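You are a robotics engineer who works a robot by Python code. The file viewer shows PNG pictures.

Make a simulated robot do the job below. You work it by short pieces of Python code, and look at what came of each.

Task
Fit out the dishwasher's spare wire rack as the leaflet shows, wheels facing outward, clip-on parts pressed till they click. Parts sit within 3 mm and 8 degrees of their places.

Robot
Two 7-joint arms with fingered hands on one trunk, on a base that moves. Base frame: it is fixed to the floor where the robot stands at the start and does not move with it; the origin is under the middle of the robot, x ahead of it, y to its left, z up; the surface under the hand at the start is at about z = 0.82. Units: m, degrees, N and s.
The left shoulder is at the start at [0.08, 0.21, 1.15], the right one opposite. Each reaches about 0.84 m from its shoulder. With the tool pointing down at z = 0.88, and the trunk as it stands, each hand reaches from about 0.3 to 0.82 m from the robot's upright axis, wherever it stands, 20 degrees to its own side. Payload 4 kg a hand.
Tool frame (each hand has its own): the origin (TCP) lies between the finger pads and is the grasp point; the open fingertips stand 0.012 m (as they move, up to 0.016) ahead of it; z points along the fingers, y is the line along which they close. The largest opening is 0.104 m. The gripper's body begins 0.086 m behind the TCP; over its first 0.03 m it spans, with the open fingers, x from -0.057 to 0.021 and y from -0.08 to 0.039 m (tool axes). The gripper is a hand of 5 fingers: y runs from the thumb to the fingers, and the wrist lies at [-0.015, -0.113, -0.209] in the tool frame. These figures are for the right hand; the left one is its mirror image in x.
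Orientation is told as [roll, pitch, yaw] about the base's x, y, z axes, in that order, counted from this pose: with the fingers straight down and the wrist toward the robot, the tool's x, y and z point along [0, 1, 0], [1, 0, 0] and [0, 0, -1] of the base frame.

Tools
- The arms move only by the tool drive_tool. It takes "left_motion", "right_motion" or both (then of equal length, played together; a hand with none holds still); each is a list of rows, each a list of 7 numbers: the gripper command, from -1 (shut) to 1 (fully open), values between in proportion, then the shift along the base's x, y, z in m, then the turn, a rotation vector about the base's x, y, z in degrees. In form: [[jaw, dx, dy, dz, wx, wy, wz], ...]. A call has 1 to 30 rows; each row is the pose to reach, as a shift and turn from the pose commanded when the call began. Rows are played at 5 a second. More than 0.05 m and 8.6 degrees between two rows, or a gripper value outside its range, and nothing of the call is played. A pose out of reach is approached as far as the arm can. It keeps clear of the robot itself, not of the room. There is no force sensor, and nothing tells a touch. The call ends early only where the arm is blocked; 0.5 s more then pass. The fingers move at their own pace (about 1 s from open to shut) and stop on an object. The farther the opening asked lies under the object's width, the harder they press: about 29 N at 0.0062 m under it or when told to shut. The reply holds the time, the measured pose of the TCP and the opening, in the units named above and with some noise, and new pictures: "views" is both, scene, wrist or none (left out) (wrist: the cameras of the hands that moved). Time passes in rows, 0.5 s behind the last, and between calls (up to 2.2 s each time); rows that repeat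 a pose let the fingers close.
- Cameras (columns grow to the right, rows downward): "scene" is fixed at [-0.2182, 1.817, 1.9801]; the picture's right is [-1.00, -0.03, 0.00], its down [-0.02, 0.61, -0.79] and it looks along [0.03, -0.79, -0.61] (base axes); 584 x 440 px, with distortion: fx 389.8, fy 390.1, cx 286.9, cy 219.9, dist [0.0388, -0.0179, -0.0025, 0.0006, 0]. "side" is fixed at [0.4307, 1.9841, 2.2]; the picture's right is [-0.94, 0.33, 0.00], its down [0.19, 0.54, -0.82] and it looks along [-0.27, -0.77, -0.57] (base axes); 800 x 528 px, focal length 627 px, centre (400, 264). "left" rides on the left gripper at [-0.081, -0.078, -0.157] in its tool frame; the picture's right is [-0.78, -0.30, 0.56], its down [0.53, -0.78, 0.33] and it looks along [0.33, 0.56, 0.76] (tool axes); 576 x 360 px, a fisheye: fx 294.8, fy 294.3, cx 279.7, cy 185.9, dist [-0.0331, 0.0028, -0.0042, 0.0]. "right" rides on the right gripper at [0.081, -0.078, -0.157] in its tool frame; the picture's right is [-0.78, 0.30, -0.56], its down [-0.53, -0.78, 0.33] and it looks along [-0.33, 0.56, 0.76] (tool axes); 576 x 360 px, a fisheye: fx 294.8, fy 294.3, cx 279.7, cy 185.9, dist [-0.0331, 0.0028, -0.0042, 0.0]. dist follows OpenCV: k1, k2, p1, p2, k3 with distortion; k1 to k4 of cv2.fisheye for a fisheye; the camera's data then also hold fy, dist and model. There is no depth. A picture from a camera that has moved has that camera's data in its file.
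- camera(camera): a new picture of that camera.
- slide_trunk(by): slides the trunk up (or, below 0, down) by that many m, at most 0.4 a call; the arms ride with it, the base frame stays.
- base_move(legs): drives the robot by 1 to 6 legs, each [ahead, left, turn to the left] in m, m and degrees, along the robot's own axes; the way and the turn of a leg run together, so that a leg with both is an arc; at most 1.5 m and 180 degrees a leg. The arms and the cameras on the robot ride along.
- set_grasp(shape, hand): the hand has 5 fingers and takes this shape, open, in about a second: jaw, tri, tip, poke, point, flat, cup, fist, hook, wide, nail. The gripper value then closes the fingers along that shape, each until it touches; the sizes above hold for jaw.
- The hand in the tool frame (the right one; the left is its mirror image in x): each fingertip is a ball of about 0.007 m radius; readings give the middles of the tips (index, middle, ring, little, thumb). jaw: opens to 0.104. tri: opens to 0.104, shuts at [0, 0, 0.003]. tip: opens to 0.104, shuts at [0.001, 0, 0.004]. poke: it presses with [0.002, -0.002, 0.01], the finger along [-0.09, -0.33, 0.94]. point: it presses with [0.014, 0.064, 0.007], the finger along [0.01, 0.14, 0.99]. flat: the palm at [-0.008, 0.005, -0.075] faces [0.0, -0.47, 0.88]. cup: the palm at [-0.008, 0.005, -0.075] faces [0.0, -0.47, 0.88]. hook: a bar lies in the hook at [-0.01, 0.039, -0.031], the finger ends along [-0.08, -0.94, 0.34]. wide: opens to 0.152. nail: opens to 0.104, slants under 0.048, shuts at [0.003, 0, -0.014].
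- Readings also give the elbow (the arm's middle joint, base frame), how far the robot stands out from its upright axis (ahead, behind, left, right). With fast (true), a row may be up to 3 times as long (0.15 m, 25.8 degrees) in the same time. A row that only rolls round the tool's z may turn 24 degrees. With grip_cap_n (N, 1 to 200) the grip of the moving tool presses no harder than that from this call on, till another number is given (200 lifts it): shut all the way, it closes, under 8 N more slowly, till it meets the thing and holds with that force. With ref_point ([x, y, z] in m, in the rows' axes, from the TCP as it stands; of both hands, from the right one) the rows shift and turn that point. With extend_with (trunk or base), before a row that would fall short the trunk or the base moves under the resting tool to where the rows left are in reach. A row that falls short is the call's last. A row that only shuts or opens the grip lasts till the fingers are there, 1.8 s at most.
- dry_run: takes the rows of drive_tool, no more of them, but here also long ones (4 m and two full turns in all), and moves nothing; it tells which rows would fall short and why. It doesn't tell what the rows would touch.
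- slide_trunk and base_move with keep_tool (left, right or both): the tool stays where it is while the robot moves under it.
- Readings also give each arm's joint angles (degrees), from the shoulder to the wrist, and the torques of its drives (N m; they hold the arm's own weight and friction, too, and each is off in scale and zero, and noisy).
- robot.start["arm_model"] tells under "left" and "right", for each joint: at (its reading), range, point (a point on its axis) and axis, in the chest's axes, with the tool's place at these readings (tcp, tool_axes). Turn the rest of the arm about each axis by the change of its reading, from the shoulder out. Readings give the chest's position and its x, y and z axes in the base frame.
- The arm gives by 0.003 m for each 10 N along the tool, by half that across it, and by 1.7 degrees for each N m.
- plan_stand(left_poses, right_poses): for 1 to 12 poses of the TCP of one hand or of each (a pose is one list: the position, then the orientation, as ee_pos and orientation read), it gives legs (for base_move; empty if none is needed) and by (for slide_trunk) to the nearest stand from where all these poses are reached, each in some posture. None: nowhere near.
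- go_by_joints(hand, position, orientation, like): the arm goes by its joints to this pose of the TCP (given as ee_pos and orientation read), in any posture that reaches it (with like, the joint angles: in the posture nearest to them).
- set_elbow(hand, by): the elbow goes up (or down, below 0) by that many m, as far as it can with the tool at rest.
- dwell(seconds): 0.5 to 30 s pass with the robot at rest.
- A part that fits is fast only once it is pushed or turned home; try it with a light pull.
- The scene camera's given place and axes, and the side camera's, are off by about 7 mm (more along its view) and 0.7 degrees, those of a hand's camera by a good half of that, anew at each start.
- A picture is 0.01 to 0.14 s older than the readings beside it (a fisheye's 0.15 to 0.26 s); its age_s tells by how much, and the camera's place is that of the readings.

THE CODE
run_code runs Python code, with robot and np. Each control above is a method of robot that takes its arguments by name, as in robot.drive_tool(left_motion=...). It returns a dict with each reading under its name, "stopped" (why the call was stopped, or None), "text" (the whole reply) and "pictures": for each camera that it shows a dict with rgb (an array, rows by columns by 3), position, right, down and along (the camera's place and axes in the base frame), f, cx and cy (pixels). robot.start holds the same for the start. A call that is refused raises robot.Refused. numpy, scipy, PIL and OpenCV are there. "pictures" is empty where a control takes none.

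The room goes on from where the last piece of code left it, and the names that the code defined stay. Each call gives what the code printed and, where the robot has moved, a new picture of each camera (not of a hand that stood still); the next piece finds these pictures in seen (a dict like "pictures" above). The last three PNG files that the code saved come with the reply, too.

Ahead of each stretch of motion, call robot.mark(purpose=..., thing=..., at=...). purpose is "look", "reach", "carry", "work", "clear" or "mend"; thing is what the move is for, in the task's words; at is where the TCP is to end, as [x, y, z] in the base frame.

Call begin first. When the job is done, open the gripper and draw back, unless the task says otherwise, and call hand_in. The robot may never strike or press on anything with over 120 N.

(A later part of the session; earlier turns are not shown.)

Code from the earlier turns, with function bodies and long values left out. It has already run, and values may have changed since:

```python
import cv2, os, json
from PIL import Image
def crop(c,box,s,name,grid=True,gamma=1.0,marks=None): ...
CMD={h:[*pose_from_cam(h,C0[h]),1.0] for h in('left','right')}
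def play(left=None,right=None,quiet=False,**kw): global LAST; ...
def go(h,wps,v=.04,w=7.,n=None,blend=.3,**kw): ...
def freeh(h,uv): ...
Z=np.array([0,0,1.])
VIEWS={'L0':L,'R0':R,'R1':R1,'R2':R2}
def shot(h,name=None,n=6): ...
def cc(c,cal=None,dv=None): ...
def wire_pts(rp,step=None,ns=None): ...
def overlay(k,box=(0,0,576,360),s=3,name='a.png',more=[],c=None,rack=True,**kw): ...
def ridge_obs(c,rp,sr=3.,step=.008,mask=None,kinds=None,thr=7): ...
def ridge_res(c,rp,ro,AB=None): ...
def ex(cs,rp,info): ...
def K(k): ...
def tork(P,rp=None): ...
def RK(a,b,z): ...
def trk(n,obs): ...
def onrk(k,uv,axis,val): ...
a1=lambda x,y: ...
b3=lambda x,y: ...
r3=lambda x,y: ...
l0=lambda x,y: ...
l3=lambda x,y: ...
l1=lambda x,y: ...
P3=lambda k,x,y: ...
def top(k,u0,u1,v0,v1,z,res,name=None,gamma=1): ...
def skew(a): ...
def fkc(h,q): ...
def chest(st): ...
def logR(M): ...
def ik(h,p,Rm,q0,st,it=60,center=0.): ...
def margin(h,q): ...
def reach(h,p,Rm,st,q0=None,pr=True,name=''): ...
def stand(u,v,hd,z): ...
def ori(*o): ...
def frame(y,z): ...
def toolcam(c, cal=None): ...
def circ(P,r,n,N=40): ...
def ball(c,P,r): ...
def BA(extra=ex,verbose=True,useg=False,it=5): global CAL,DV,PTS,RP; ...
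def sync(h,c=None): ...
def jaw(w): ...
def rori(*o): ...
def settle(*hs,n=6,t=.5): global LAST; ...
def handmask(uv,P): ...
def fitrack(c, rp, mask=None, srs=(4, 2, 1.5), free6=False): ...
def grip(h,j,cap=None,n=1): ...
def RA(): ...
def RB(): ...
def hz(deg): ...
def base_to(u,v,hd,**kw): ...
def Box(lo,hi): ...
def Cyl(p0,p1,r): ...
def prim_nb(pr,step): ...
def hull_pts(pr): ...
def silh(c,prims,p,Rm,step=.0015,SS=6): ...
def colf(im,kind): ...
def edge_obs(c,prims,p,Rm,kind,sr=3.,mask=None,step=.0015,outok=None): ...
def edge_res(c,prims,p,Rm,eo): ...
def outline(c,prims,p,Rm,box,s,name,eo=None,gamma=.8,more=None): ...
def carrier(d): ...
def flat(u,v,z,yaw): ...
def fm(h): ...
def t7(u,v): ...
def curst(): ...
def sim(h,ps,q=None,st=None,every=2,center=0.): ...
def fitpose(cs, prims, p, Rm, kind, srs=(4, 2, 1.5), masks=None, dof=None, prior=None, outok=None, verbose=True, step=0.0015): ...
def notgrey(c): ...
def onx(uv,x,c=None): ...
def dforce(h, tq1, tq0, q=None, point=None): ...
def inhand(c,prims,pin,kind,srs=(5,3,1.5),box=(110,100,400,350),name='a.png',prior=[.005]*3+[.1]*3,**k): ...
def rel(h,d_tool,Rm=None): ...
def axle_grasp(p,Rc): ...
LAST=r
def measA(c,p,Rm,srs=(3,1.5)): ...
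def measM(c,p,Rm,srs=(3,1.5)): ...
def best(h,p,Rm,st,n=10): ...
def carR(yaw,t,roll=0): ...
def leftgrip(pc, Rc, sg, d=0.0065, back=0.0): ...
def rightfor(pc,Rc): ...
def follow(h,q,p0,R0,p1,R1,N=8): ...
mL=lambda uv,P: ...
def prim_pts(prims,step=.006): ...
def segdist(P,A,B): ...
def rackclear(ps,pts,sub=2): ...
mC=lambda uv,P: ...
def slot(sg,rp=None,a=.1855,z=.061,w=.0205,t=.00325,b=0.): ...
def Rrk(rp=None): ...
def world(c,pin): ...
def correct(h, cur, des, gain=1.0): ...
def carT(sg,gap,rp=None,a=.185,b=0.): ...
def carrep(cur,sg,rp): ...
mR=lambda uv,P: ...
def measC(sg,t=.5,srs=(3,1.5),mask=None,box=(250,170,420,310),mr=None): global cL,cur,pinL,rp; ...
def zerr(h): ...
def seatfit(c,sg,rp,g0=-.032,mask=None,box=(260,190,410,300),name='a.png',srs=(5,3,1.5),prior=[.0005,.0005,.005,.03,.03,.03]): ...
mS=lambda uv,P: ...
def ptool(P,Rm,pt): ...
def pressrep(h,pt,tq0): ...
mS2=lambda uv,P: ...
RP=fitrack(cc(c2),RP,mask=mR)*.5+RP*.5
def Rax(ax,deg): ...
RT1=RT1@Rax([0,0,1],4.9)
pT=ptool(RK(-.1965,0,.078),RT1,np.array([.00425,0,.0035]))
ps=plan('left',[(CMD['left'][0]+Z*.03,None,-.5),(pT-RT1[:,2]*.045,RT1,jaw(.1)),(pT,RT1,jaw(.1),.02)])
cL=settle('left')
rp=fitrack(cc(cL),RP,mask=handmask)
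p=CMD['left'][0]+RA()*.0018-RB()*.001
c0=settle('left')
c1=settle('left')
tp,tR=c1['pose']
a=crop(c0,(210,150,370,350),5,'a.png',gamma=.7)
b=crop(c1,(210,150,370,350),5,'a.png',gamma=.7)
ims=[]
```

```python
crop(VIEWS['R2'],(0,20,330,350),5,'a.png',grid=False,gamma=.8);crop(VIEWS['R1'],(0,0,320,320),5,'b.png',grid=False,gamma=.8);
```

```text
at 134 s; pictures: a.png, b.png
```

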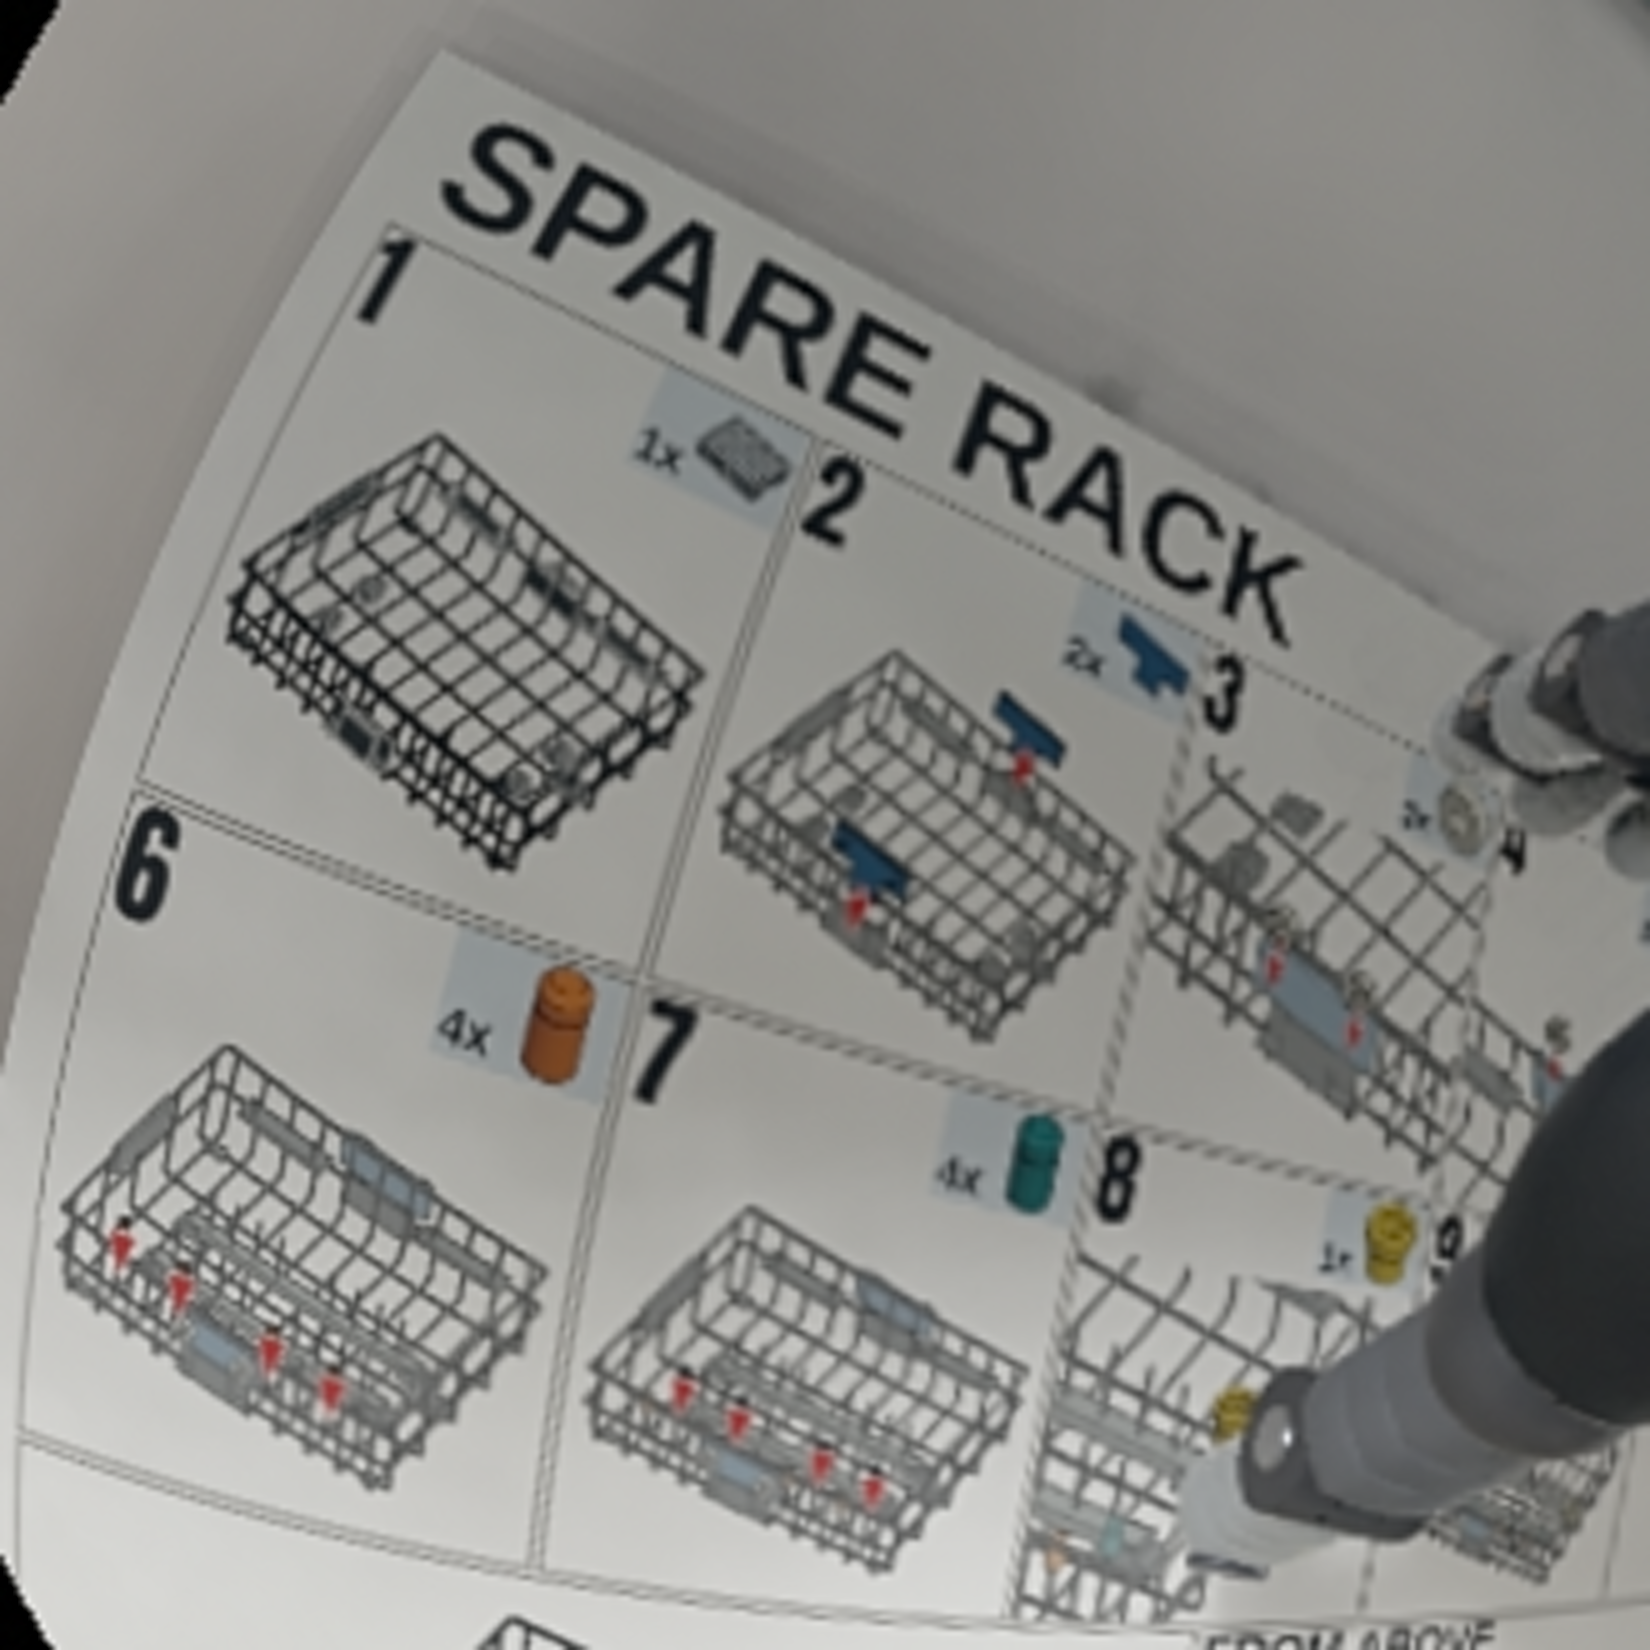

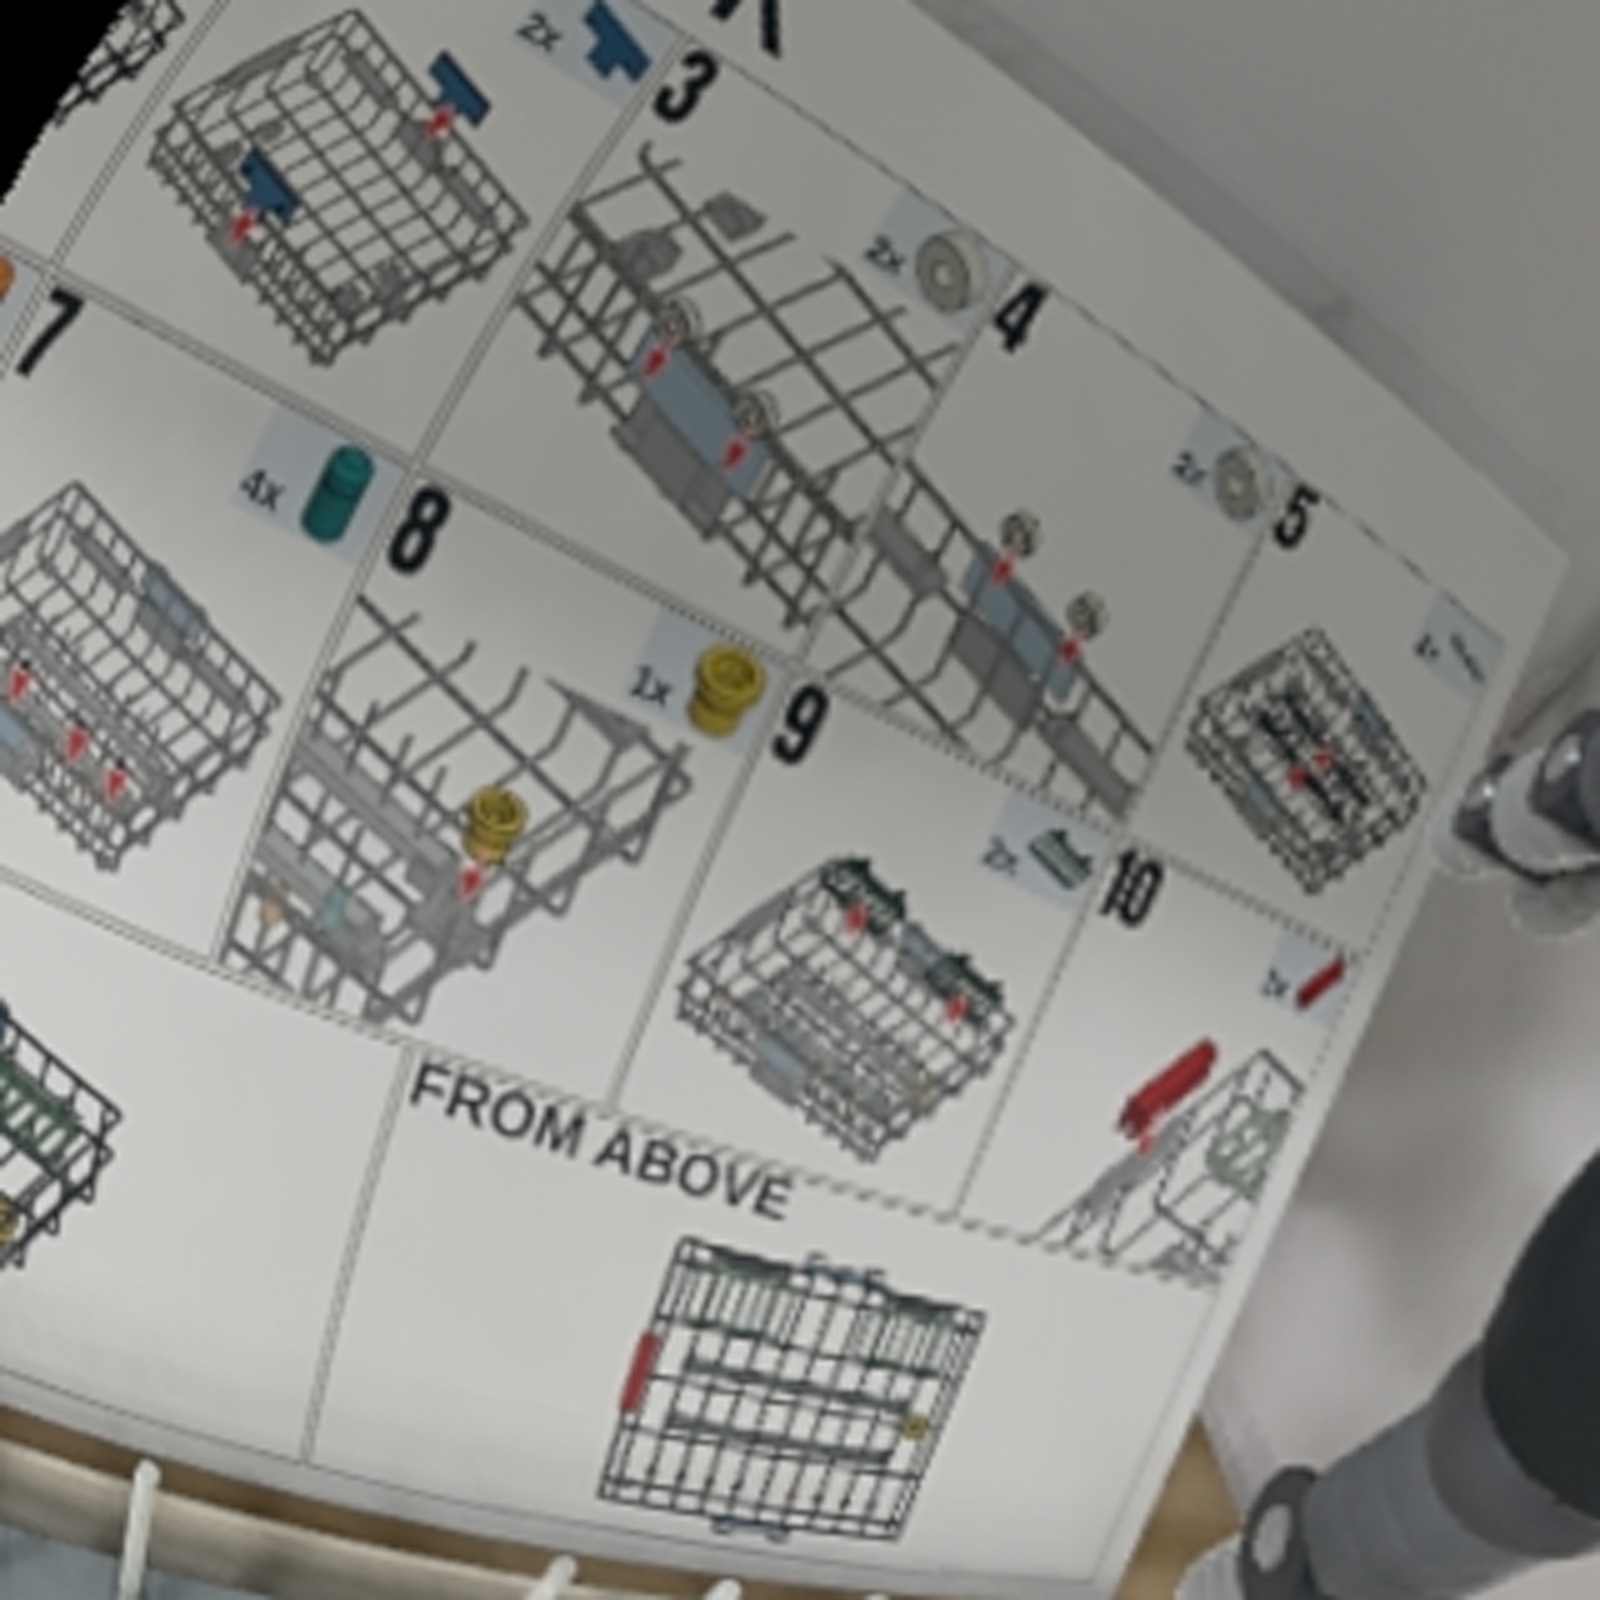

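```python
pS=p.copy()
robot.mark(purpose='work',thing='first wheel carrier',at=pS.tolist())
play(left=[[pS+Z*d,RT1,-1] for d in (.012,.021,.029,.031,.027,.021,.015,.010,.006,.003,.001,-.001,-.002)],grip_cap_n=8)
c2=settle('left');tp,tR=c2['pose'];print((tork(tp+c2['tips'][[0,1,4]]@tR.T)*1e3).round(1),dforce('left',c2['tq'],c0['tq']).round(1))
a=crop(c0,(210,150,370,350),5,'a.png',gamma=.7);b=crop(c2,(210,150,370,350),5,'a.png',gamma=.7);Image.fromarray(np.hstack([a,b])).save('a.png')
```

```text
left t 137.2 pos [0.4971, 0.3078, 0.9073] [12.0, 1.0, -104.6] err mm [-0.7  1.3 -0. ] deg [-0. -0.  0.] w 0.0866 q [-4.8, 2.8, 12.5, 113.0, 38.9, -107.6, -90.4]
shot L29
  left act-cmd [ 0.5  2.5 -0.7] [ 0.12 -0.12  0.15] read-cmd [-0.7  1.5 -0.1] w 0.0865 tips [[-8.0, 48.7, 5.9], [8.5, 48.6, 4.2], [0.0, -47.2, 2.9]]
[[-210.   -46.    69.4]
 [-194.2  -47.2   74.5]
 [-195.    48.9   75.9]] [-0.4  0.5  1.2]
at 138 s; pictures: scene, left, side, a.png
```

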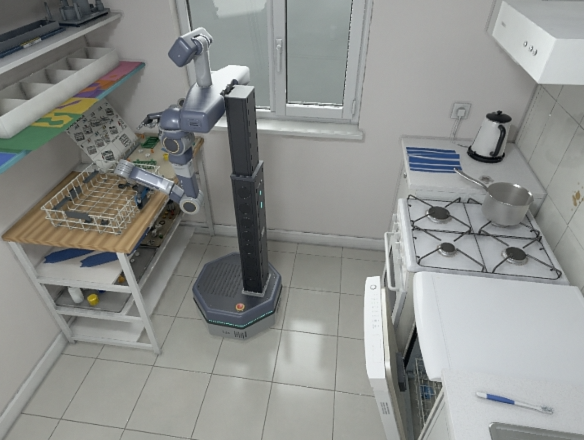

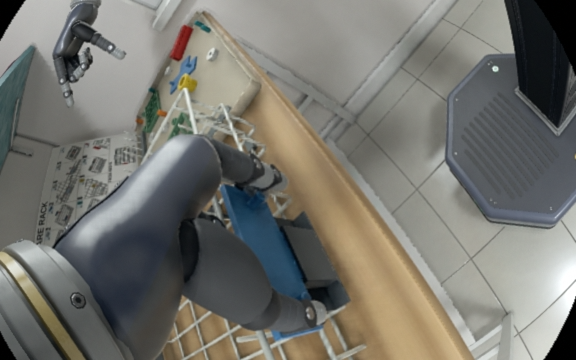

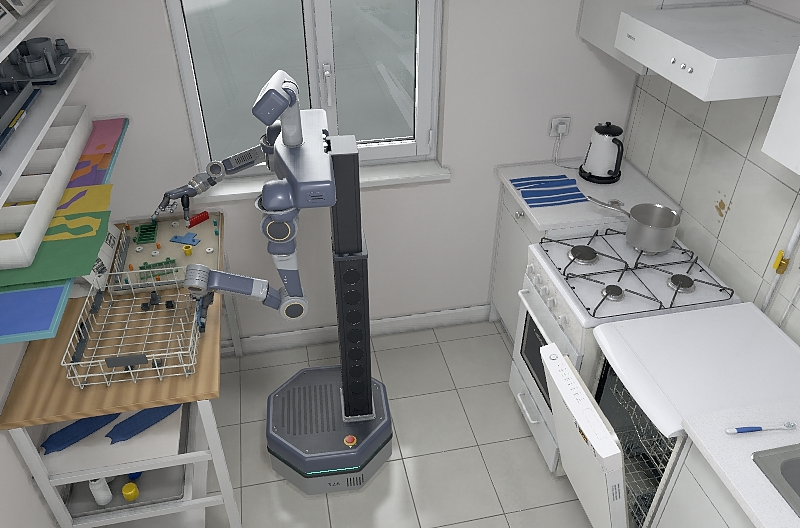

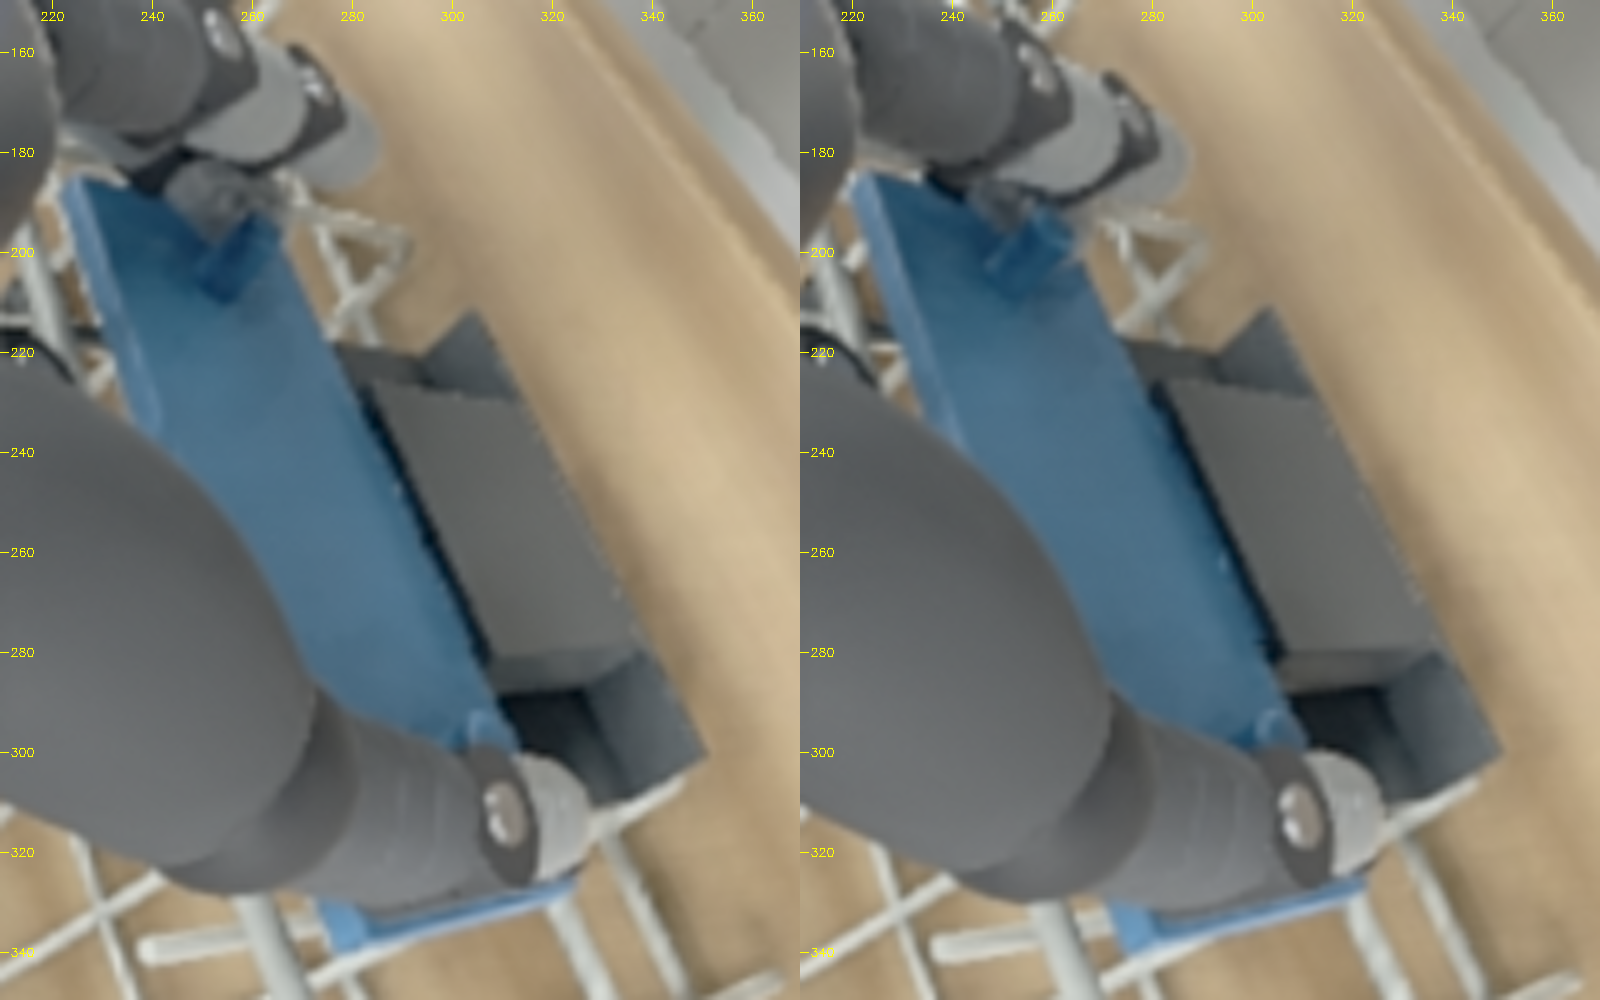

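```python
grip('left',jaw(.1))
c3=settle('left')
a=crop(c2,(260,205,340,305),9,'a.png',gamma=.6);b=crop(c3,(260,205,340,305),9,'a.png',gamma=.6);d=crop(c0,(260,205,340,305),9,'a.png',gamma=.6);Image.fromarray(np.hstack([d,a,b])).save('a.png')
```

```text
left t 139.2 pos [0.4973, 0.3086, 0.9057] [11.9, 1.0, -104.6] err mm [-0.5  2.1 -1.6] deg [-0.   0.1  0. ] w 0.0956 q [-4.8, 2.8, 12.5, 112.9, 39.0, -107.5, -90.4]
shot L30
  left act-cmd [-0.2  0.5 -0.1] [-0.06 -0.03 -0.03] read-cmd [-0.5  2.1 -1.5] w 0.0961 tips [[-8.9, 55.2, 3.8], [7.9, 57.2, 4.0], [-0.6, -57.9, 2.1]]
at 140 s; pictures: scene, left, side
```

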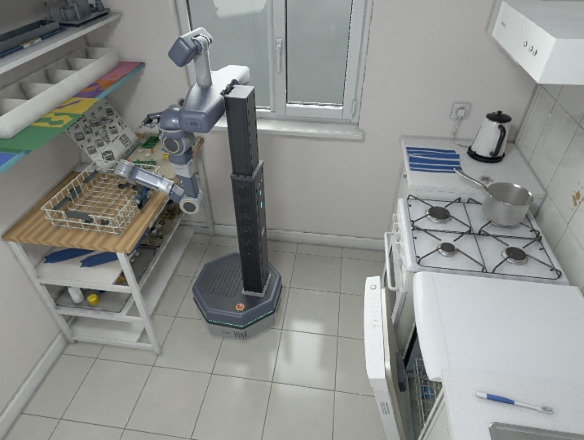

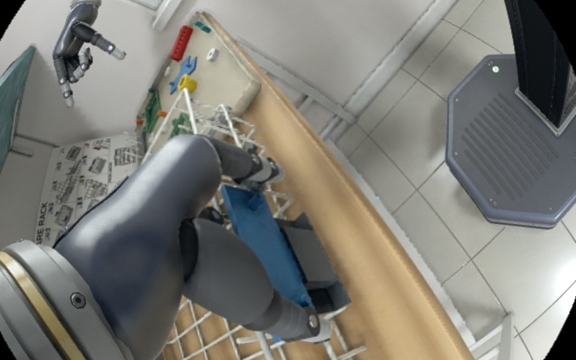

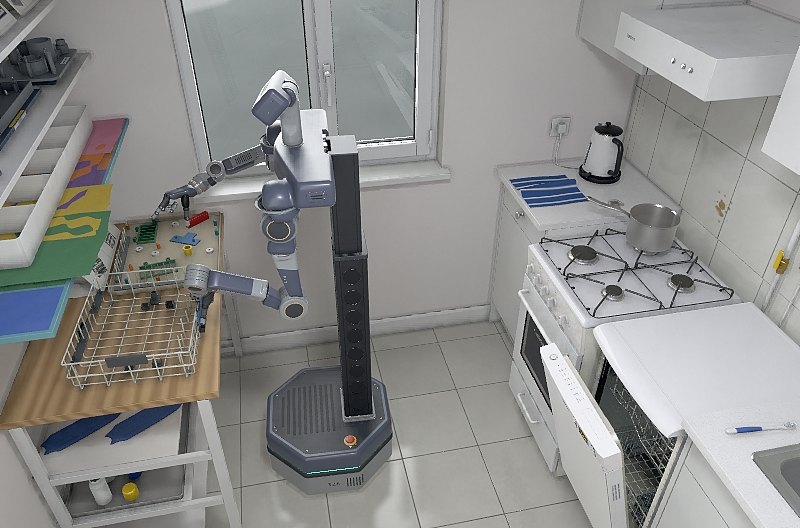

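```python
ims=[crop(VIEWS[k],(260,205,340,305),6,'x.png',gamma=.6) for k in ('L26','L27','L29','L30')];Image.fromarray(np.hstack(ims)).save('cmp.png')
```

```text
at 140 s; pictures: x.png, cmp.png
```

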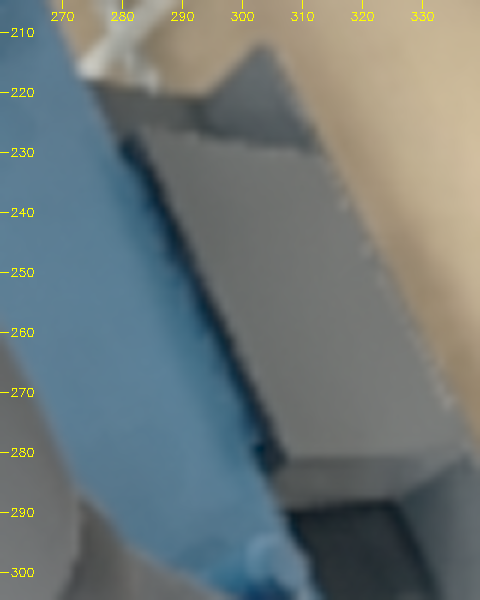

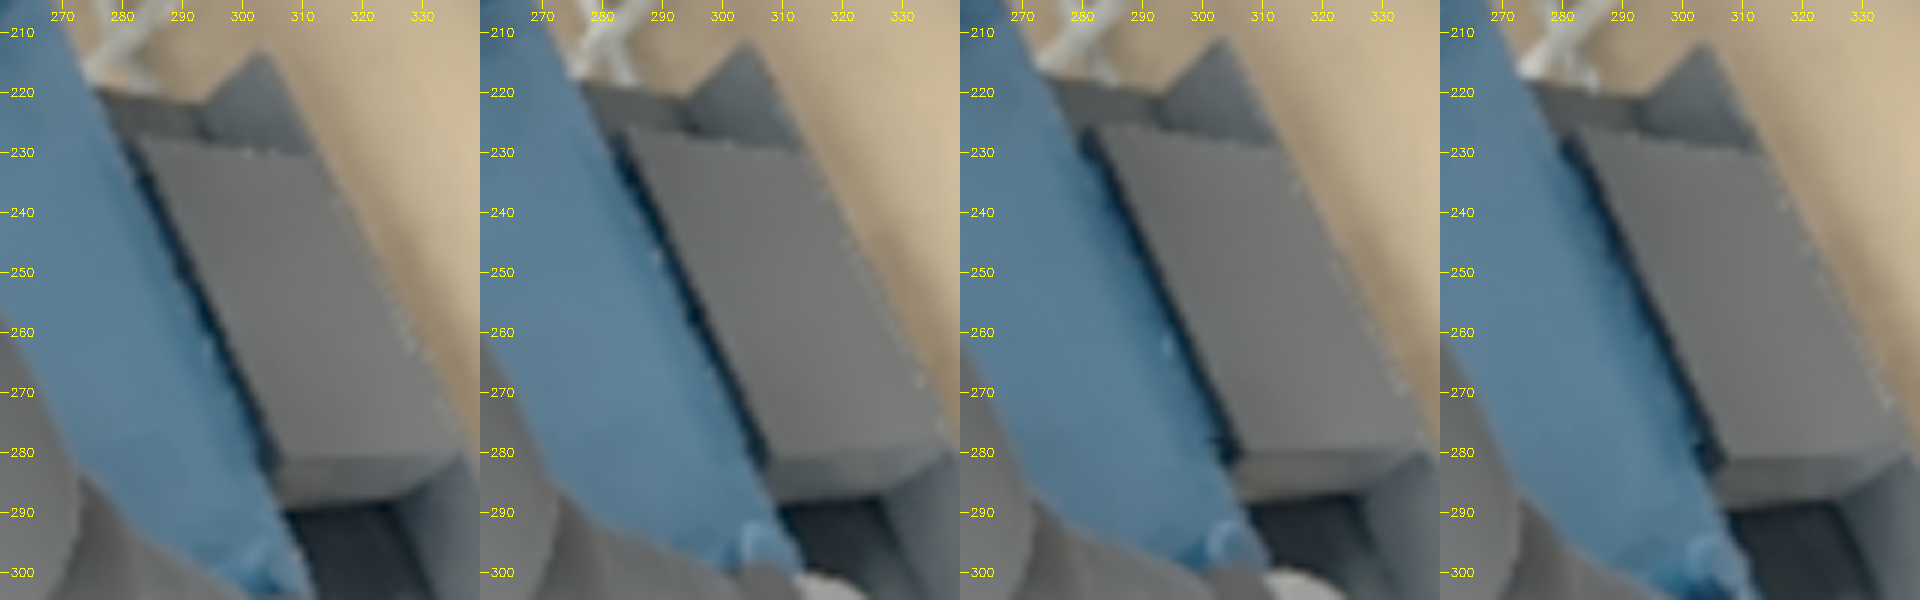

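```python
mid=np.array([.0098,.002,.003])
pP=ptool(RK(-.1865,0,.102+.0085),RT1,mid)-np.array([0,.001,0])
robot.mark(purpose='work',thing='first wheel carrier',at=pP.tolist())
go('left',[(CMD['left'][0]+Z*.036-RA()*.003,None,jaw(.09)),(pP+Z*.008,None,-1),(pP+Z*.003,None,-1,.003)],v=.018,grip_cap_n=12)
c0=settle('left');tq0=c0['tq']
def tipsrk(c,rp=None): tp,tR=c['pose'];return (tork(tp+c['tips'][[0,1,4]]@tR.T,rp)*1e3).round(1).tolist()
print(tipsrk(c0))
crop(c0,(240,180,380,340),7,'b.png',gamma=.6);
```

```text
left t 141.6 pos [0.4999, 0.3086, 0.9431] [11.9, 1.0, -104.6] err mm [-1.5  0.2 -0.1] deg [-0.   0.1  0. ] w 0.0618 q [-4.2, 7.9, 12.6, 115.9, 40.0, -114.4, -86.0]
shot L31
  left act-cmd [-1.   0.4 -0.9] [ 0.02 -0.02  0.01] read-cmd [-1.6  0.3 -0. ] w 0.0435 tips [[-8.7, 28.8, 4.4], [8.0, 25.8, 4.1], [0.5, -30.5, 2.8]]
[[-207.3, -25.9, 106.9], [-190.9, -24.3, 110.7], [-193.8, 32.4, 111.4]]
at 143 s; pictures: scene, left, side, b.png
```

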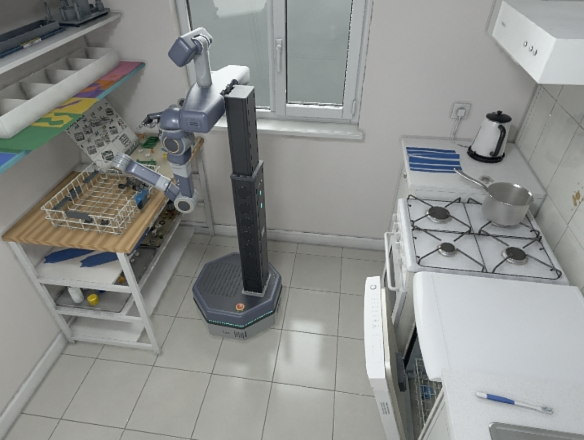

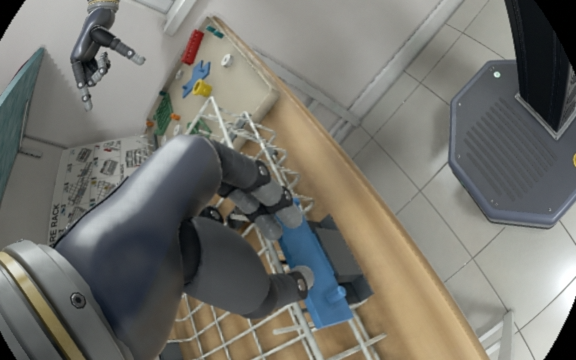

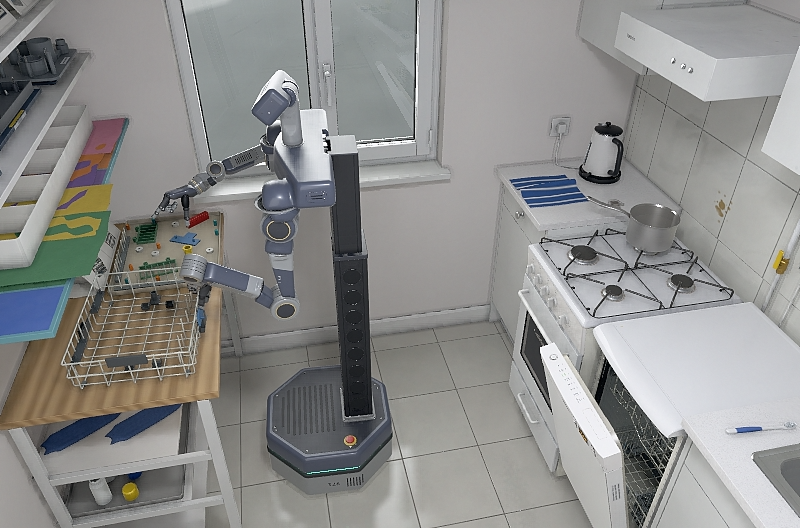

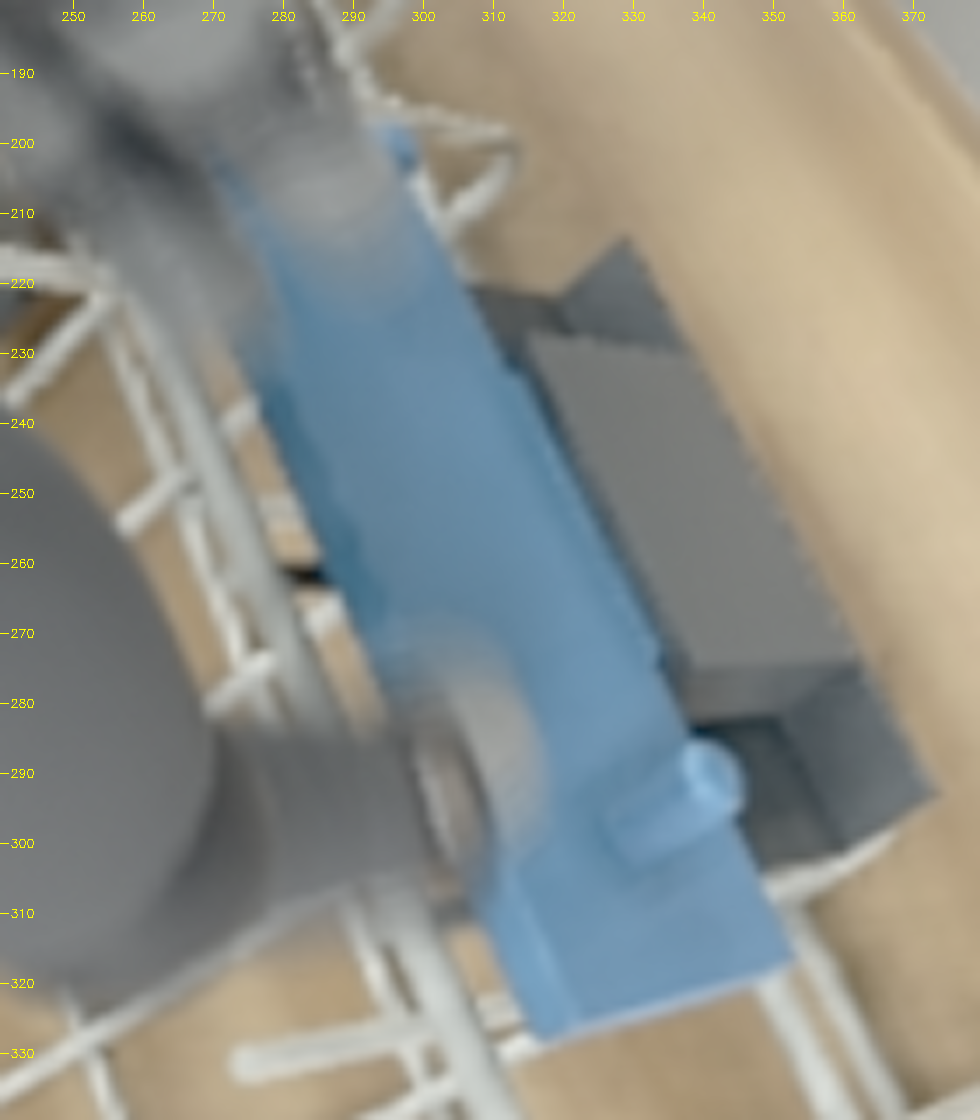

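```python
c0=settle('left',t=1.);tq0=c0['tq'];print(tipsrk(c0))
ims=[crop(c0,(290,215,360,295),6,'x.png',gamma=.6)]
pP=pP+RA()*.002
for d in (.0005,-.002):
    play(left=[[pP+Z*d,RT1,-1]],quiet=True);c=settle('left');print(d,tipsrk(c),dforce('left',c['tq'],tq0).round(1));ims.append(crop(c,(290,215,360,295),6,'x.png',gamma=.6))
Image.fromarray(np.hstack(ims)).save('cmp.png')
```

```text
shot L32
  left act-cmd [-1.   0.4 -0.9] [ 0.02 -0.02  0.01] read-cmd [-1.6  0.3 -0. ] w 0.0002 tips [[-9.3, 1.8, 4.4], [8.9, 1.3, 2.9], [-0.9, -3.9, 2.5]]
[[-205.7, 1.1, 107.3], [-188.2, 0.0, 112.5], [-197.4, 6.1, 111.0]]
shot L33
  left act-cmd [-0.  -0.3  0.2] [-0.11 -0.07  0.07] read-cmd [-0.7  1.8 -0.3] w 0.0002 tips [[-9.3, 1.8, 4.4], [8.9, 1.3, 2.9], [-0.9, -3.9, 2.5]]
0.0005 [[-202.6, 0.6, 105.8], [-185.1, -0.5, 111.1], [-194.3, 5.6, 109.6]] [ 0.2 -0.1 -0.1]
shot L34
  left act-cmd [-0.4  0.6  1. ] [-0.05 -0.19  0.02] read-cmd [-0.7  0.9  0.3] w 0.0002 tips [[-9.3, 1.8, 4.4], [8.9, 1.3, 2.9], [-0.9, -3.9, 2.5]]
-0.002 [[-203.1, 1.4, 104.1], [-185.7, 0.3, 109.4], [-194.9, 6.3, 107.8]] [ 0.  -0.2  2.5]
at 146 s; pictures: scene, left, side, x.png, cmp.png
```

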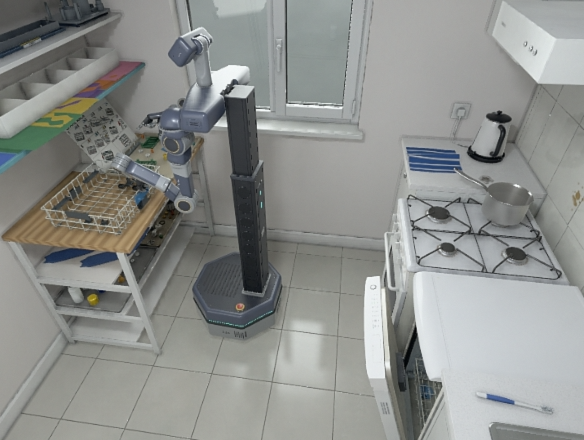

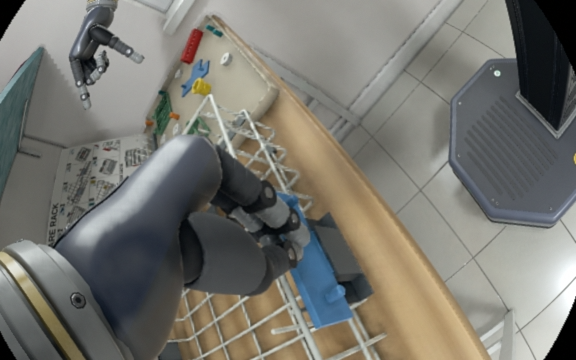

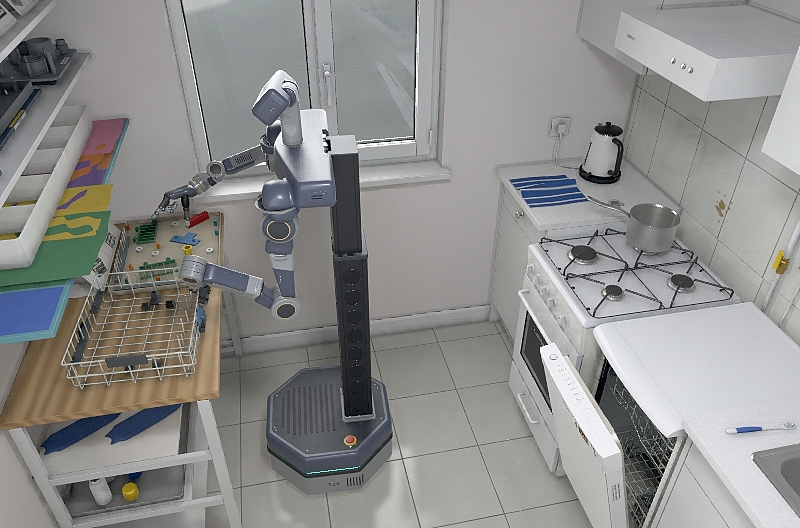

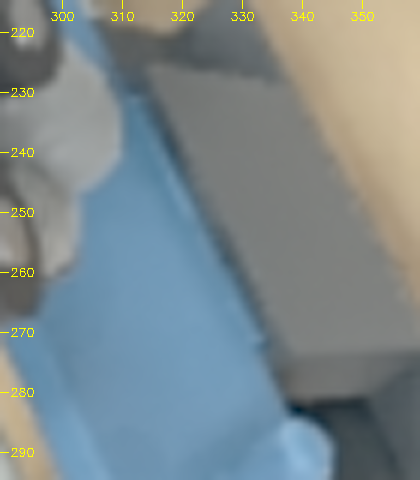

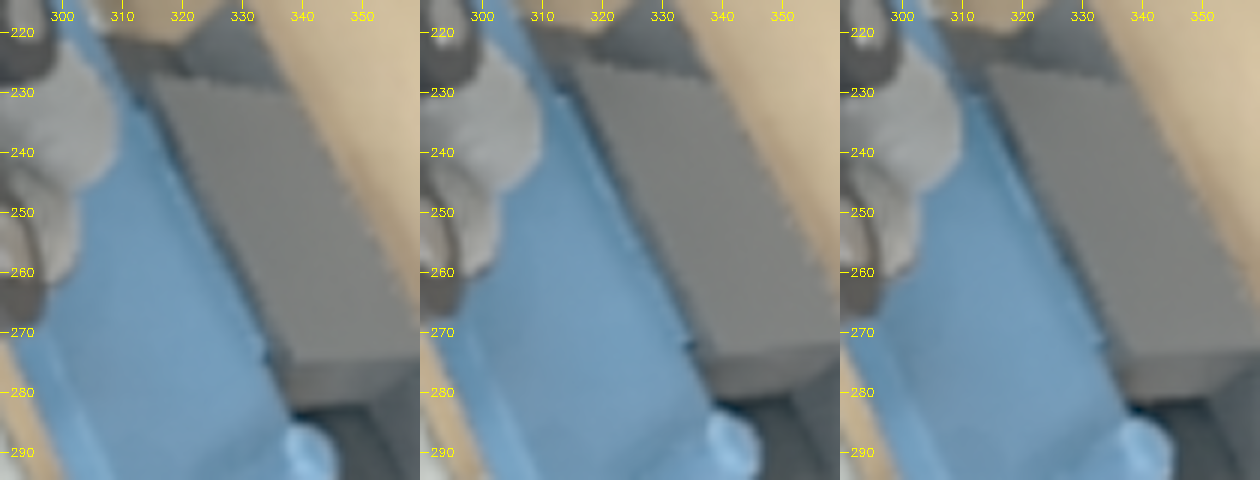

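```python
ims=[]
for d in (-.004,-.006,-.009,-.013):
    play(left=[[pP+Z*d,RT1,-1]],quiet=True);c=shot('left');print(d,zerr('left').round(1),dforce('left',LAST['left_joint torques'],tq0).round(1),(np.array(LAST['left_fingertips'])[[0,1,4]]*1e3).round(1).tolist());ims.append(crop(c,(290,215,360,295),6,'x.png',gamma=.6))
Image.fromarray(np.hstack(ims)).save('cmp.png')
```

```text
shot L35
-0.004 [-1.4  0.3  2.7] [-0.2  0.6  7.3] [[-9.3, 1.8, 4.4], [8.9, 1.3, 2.9], [-0.9, -3.9, 2.5]]
shot L36
-0.006 [-0.3 -1.2  3. ] [-1.5 -0.8 10.8] [[-9.3, 1.8, 4.4], [8.9, 0.5, 2.0], [-1.5, -4.4, 2.4]]
shot L37
-0.009 [-1.5 -1.9  6.1] [-1.8 -2.3 13.4] [[-9.3, 1.8, 4.4], [8.2, -0.7, 0.1], [-1.5, -4.4, 2.4]]
shot L38
-0.013 [-3.2 -2.1  7.2] [-2.8 -4.9 17.5] [[-9.3, 1.8, 4.4], [10.6, -3.1, -1.1], [-1.5, -4.4, 2.4]]
at 149 s; pictures: scene, left, side, x.png, cmp.png
```

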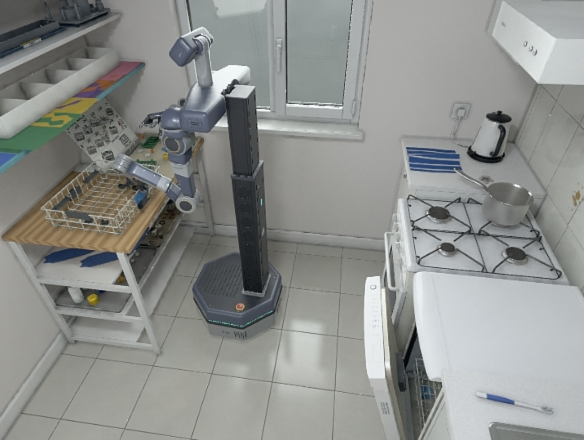

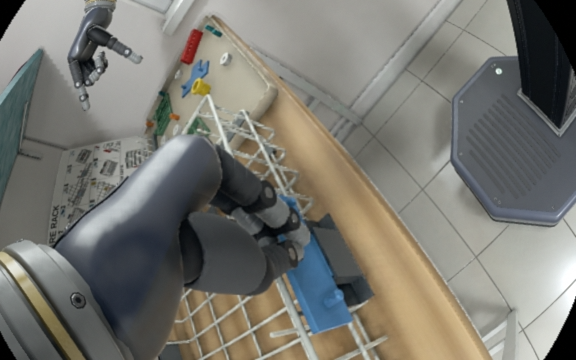

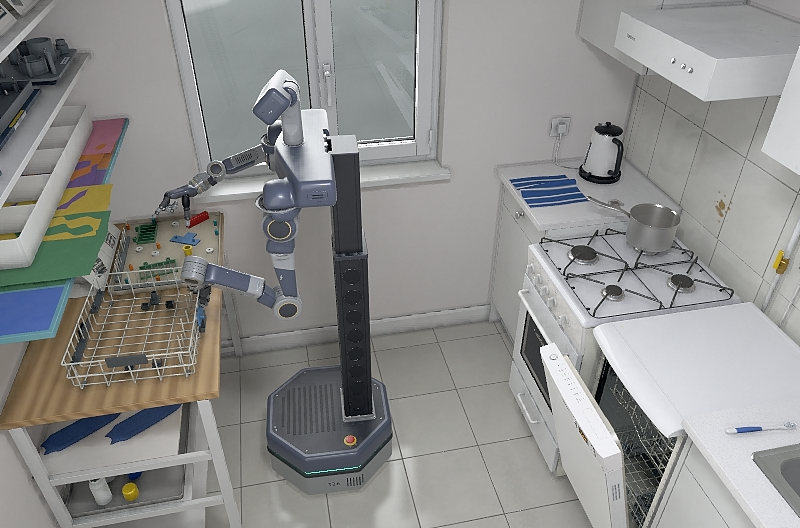

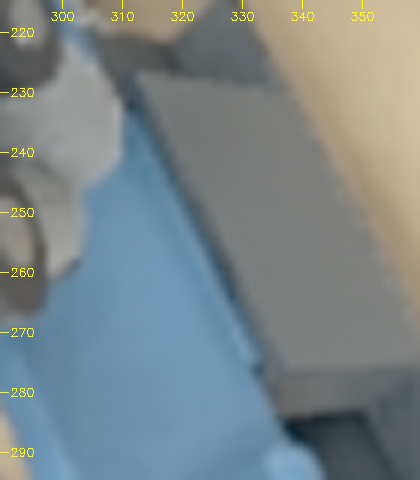

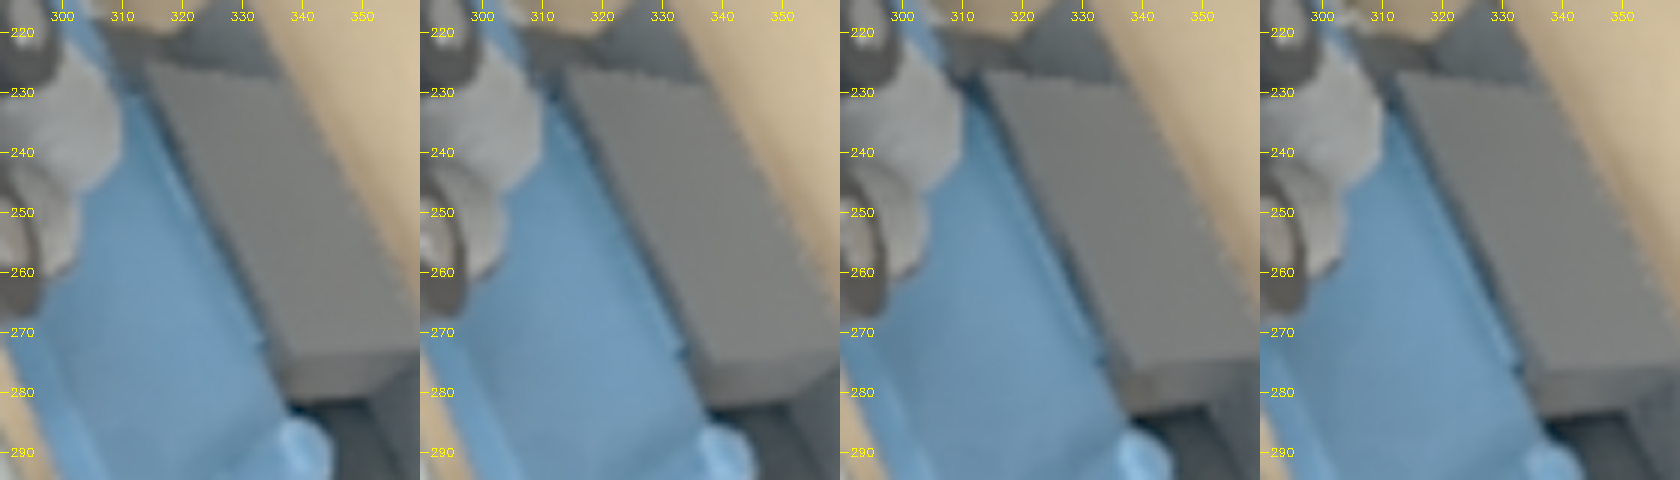

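```python
RT2=Rax(RB(),-6)@rori(0,0,-90)@Rax([0,0,1],8.5)
pP=ptool(RK(-.1863,0,.101+.0085),RT2,np.array([.00425,0,.003]))
go('left',[(CMD['left'][0]+Z*.021,None,-1),(pP+Z*.006,RT2,jaw(.044))],v=.014,w=4,grip_cap_n=200)
c0=settle('left');tq0=c0['tq'];print(tipsrk(c0))
ims=[crop(c0,(250,190,380,330),4,'x.png',gamma=.6)]
for ds in ((.001,-.004,-.008),(-.012,-.016)):
    play(left=[[pP+Z*d,RT2,jaw(.044)] for d in ds],quiet=True);c=shot('left');print(ds,zerr('left').round(1),dforce('left',LAST['left_joint torques'],tq0).round(1),(np.array(LAST['left_fingertips'])[[0,1,4]]*1e3).round(1).tolist());ims.append(crop(c,(250,190,380,330),4,'x.png',gamma=.6))
Image.fromarray(np.hstack(ims)).save('cmp.png')
```

```text
left t 150.1 pos [0.5059, 0.3072, 0.947] [5.6, 1.1, -108.3] err mm [-0.7  0.9  0.2] deg [ 0.3  0.3 -0. ] w 0.0399 q [30.0, 16.1, -27.4, 109.5, 49.8, -115.4, -76.8]
shot L39
  left act-cmd [-1.7  2.4 -0.7] [0.21 0.16 0.19] read-cmd [-0.7  1.2 -0. ] w 0.0436 tips [[-9.0, 28.9, 4.2], [9.1, 28.9, 3.5], [-0.1, -29.9, 3.2]]
[[-205.4, -24.6, 111.8], [-187.7, -27.2, 114.3], [-188.3, 32.3, 114.7]]
shot L40
(0.001, -0.004, -0.008) [-0.6  0.1  7.4] [-0.6  1.6 21.5] [[-9.0, 28.9, 4.2], [8.8, 28.3, 2.6], [1.2, -31.8, 3.1]]
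shot L41
(-0.012, -0.016) [-1.7  1.4 16.1] [-1.4  5.6 40.3] [[-8.3, 26.2, 3.5], [8.8, 27.6, 2.9], [2.3, -30.4, 1.7]]
at 153 s; pictures: scene, left, side, x.png, cmp.png
```

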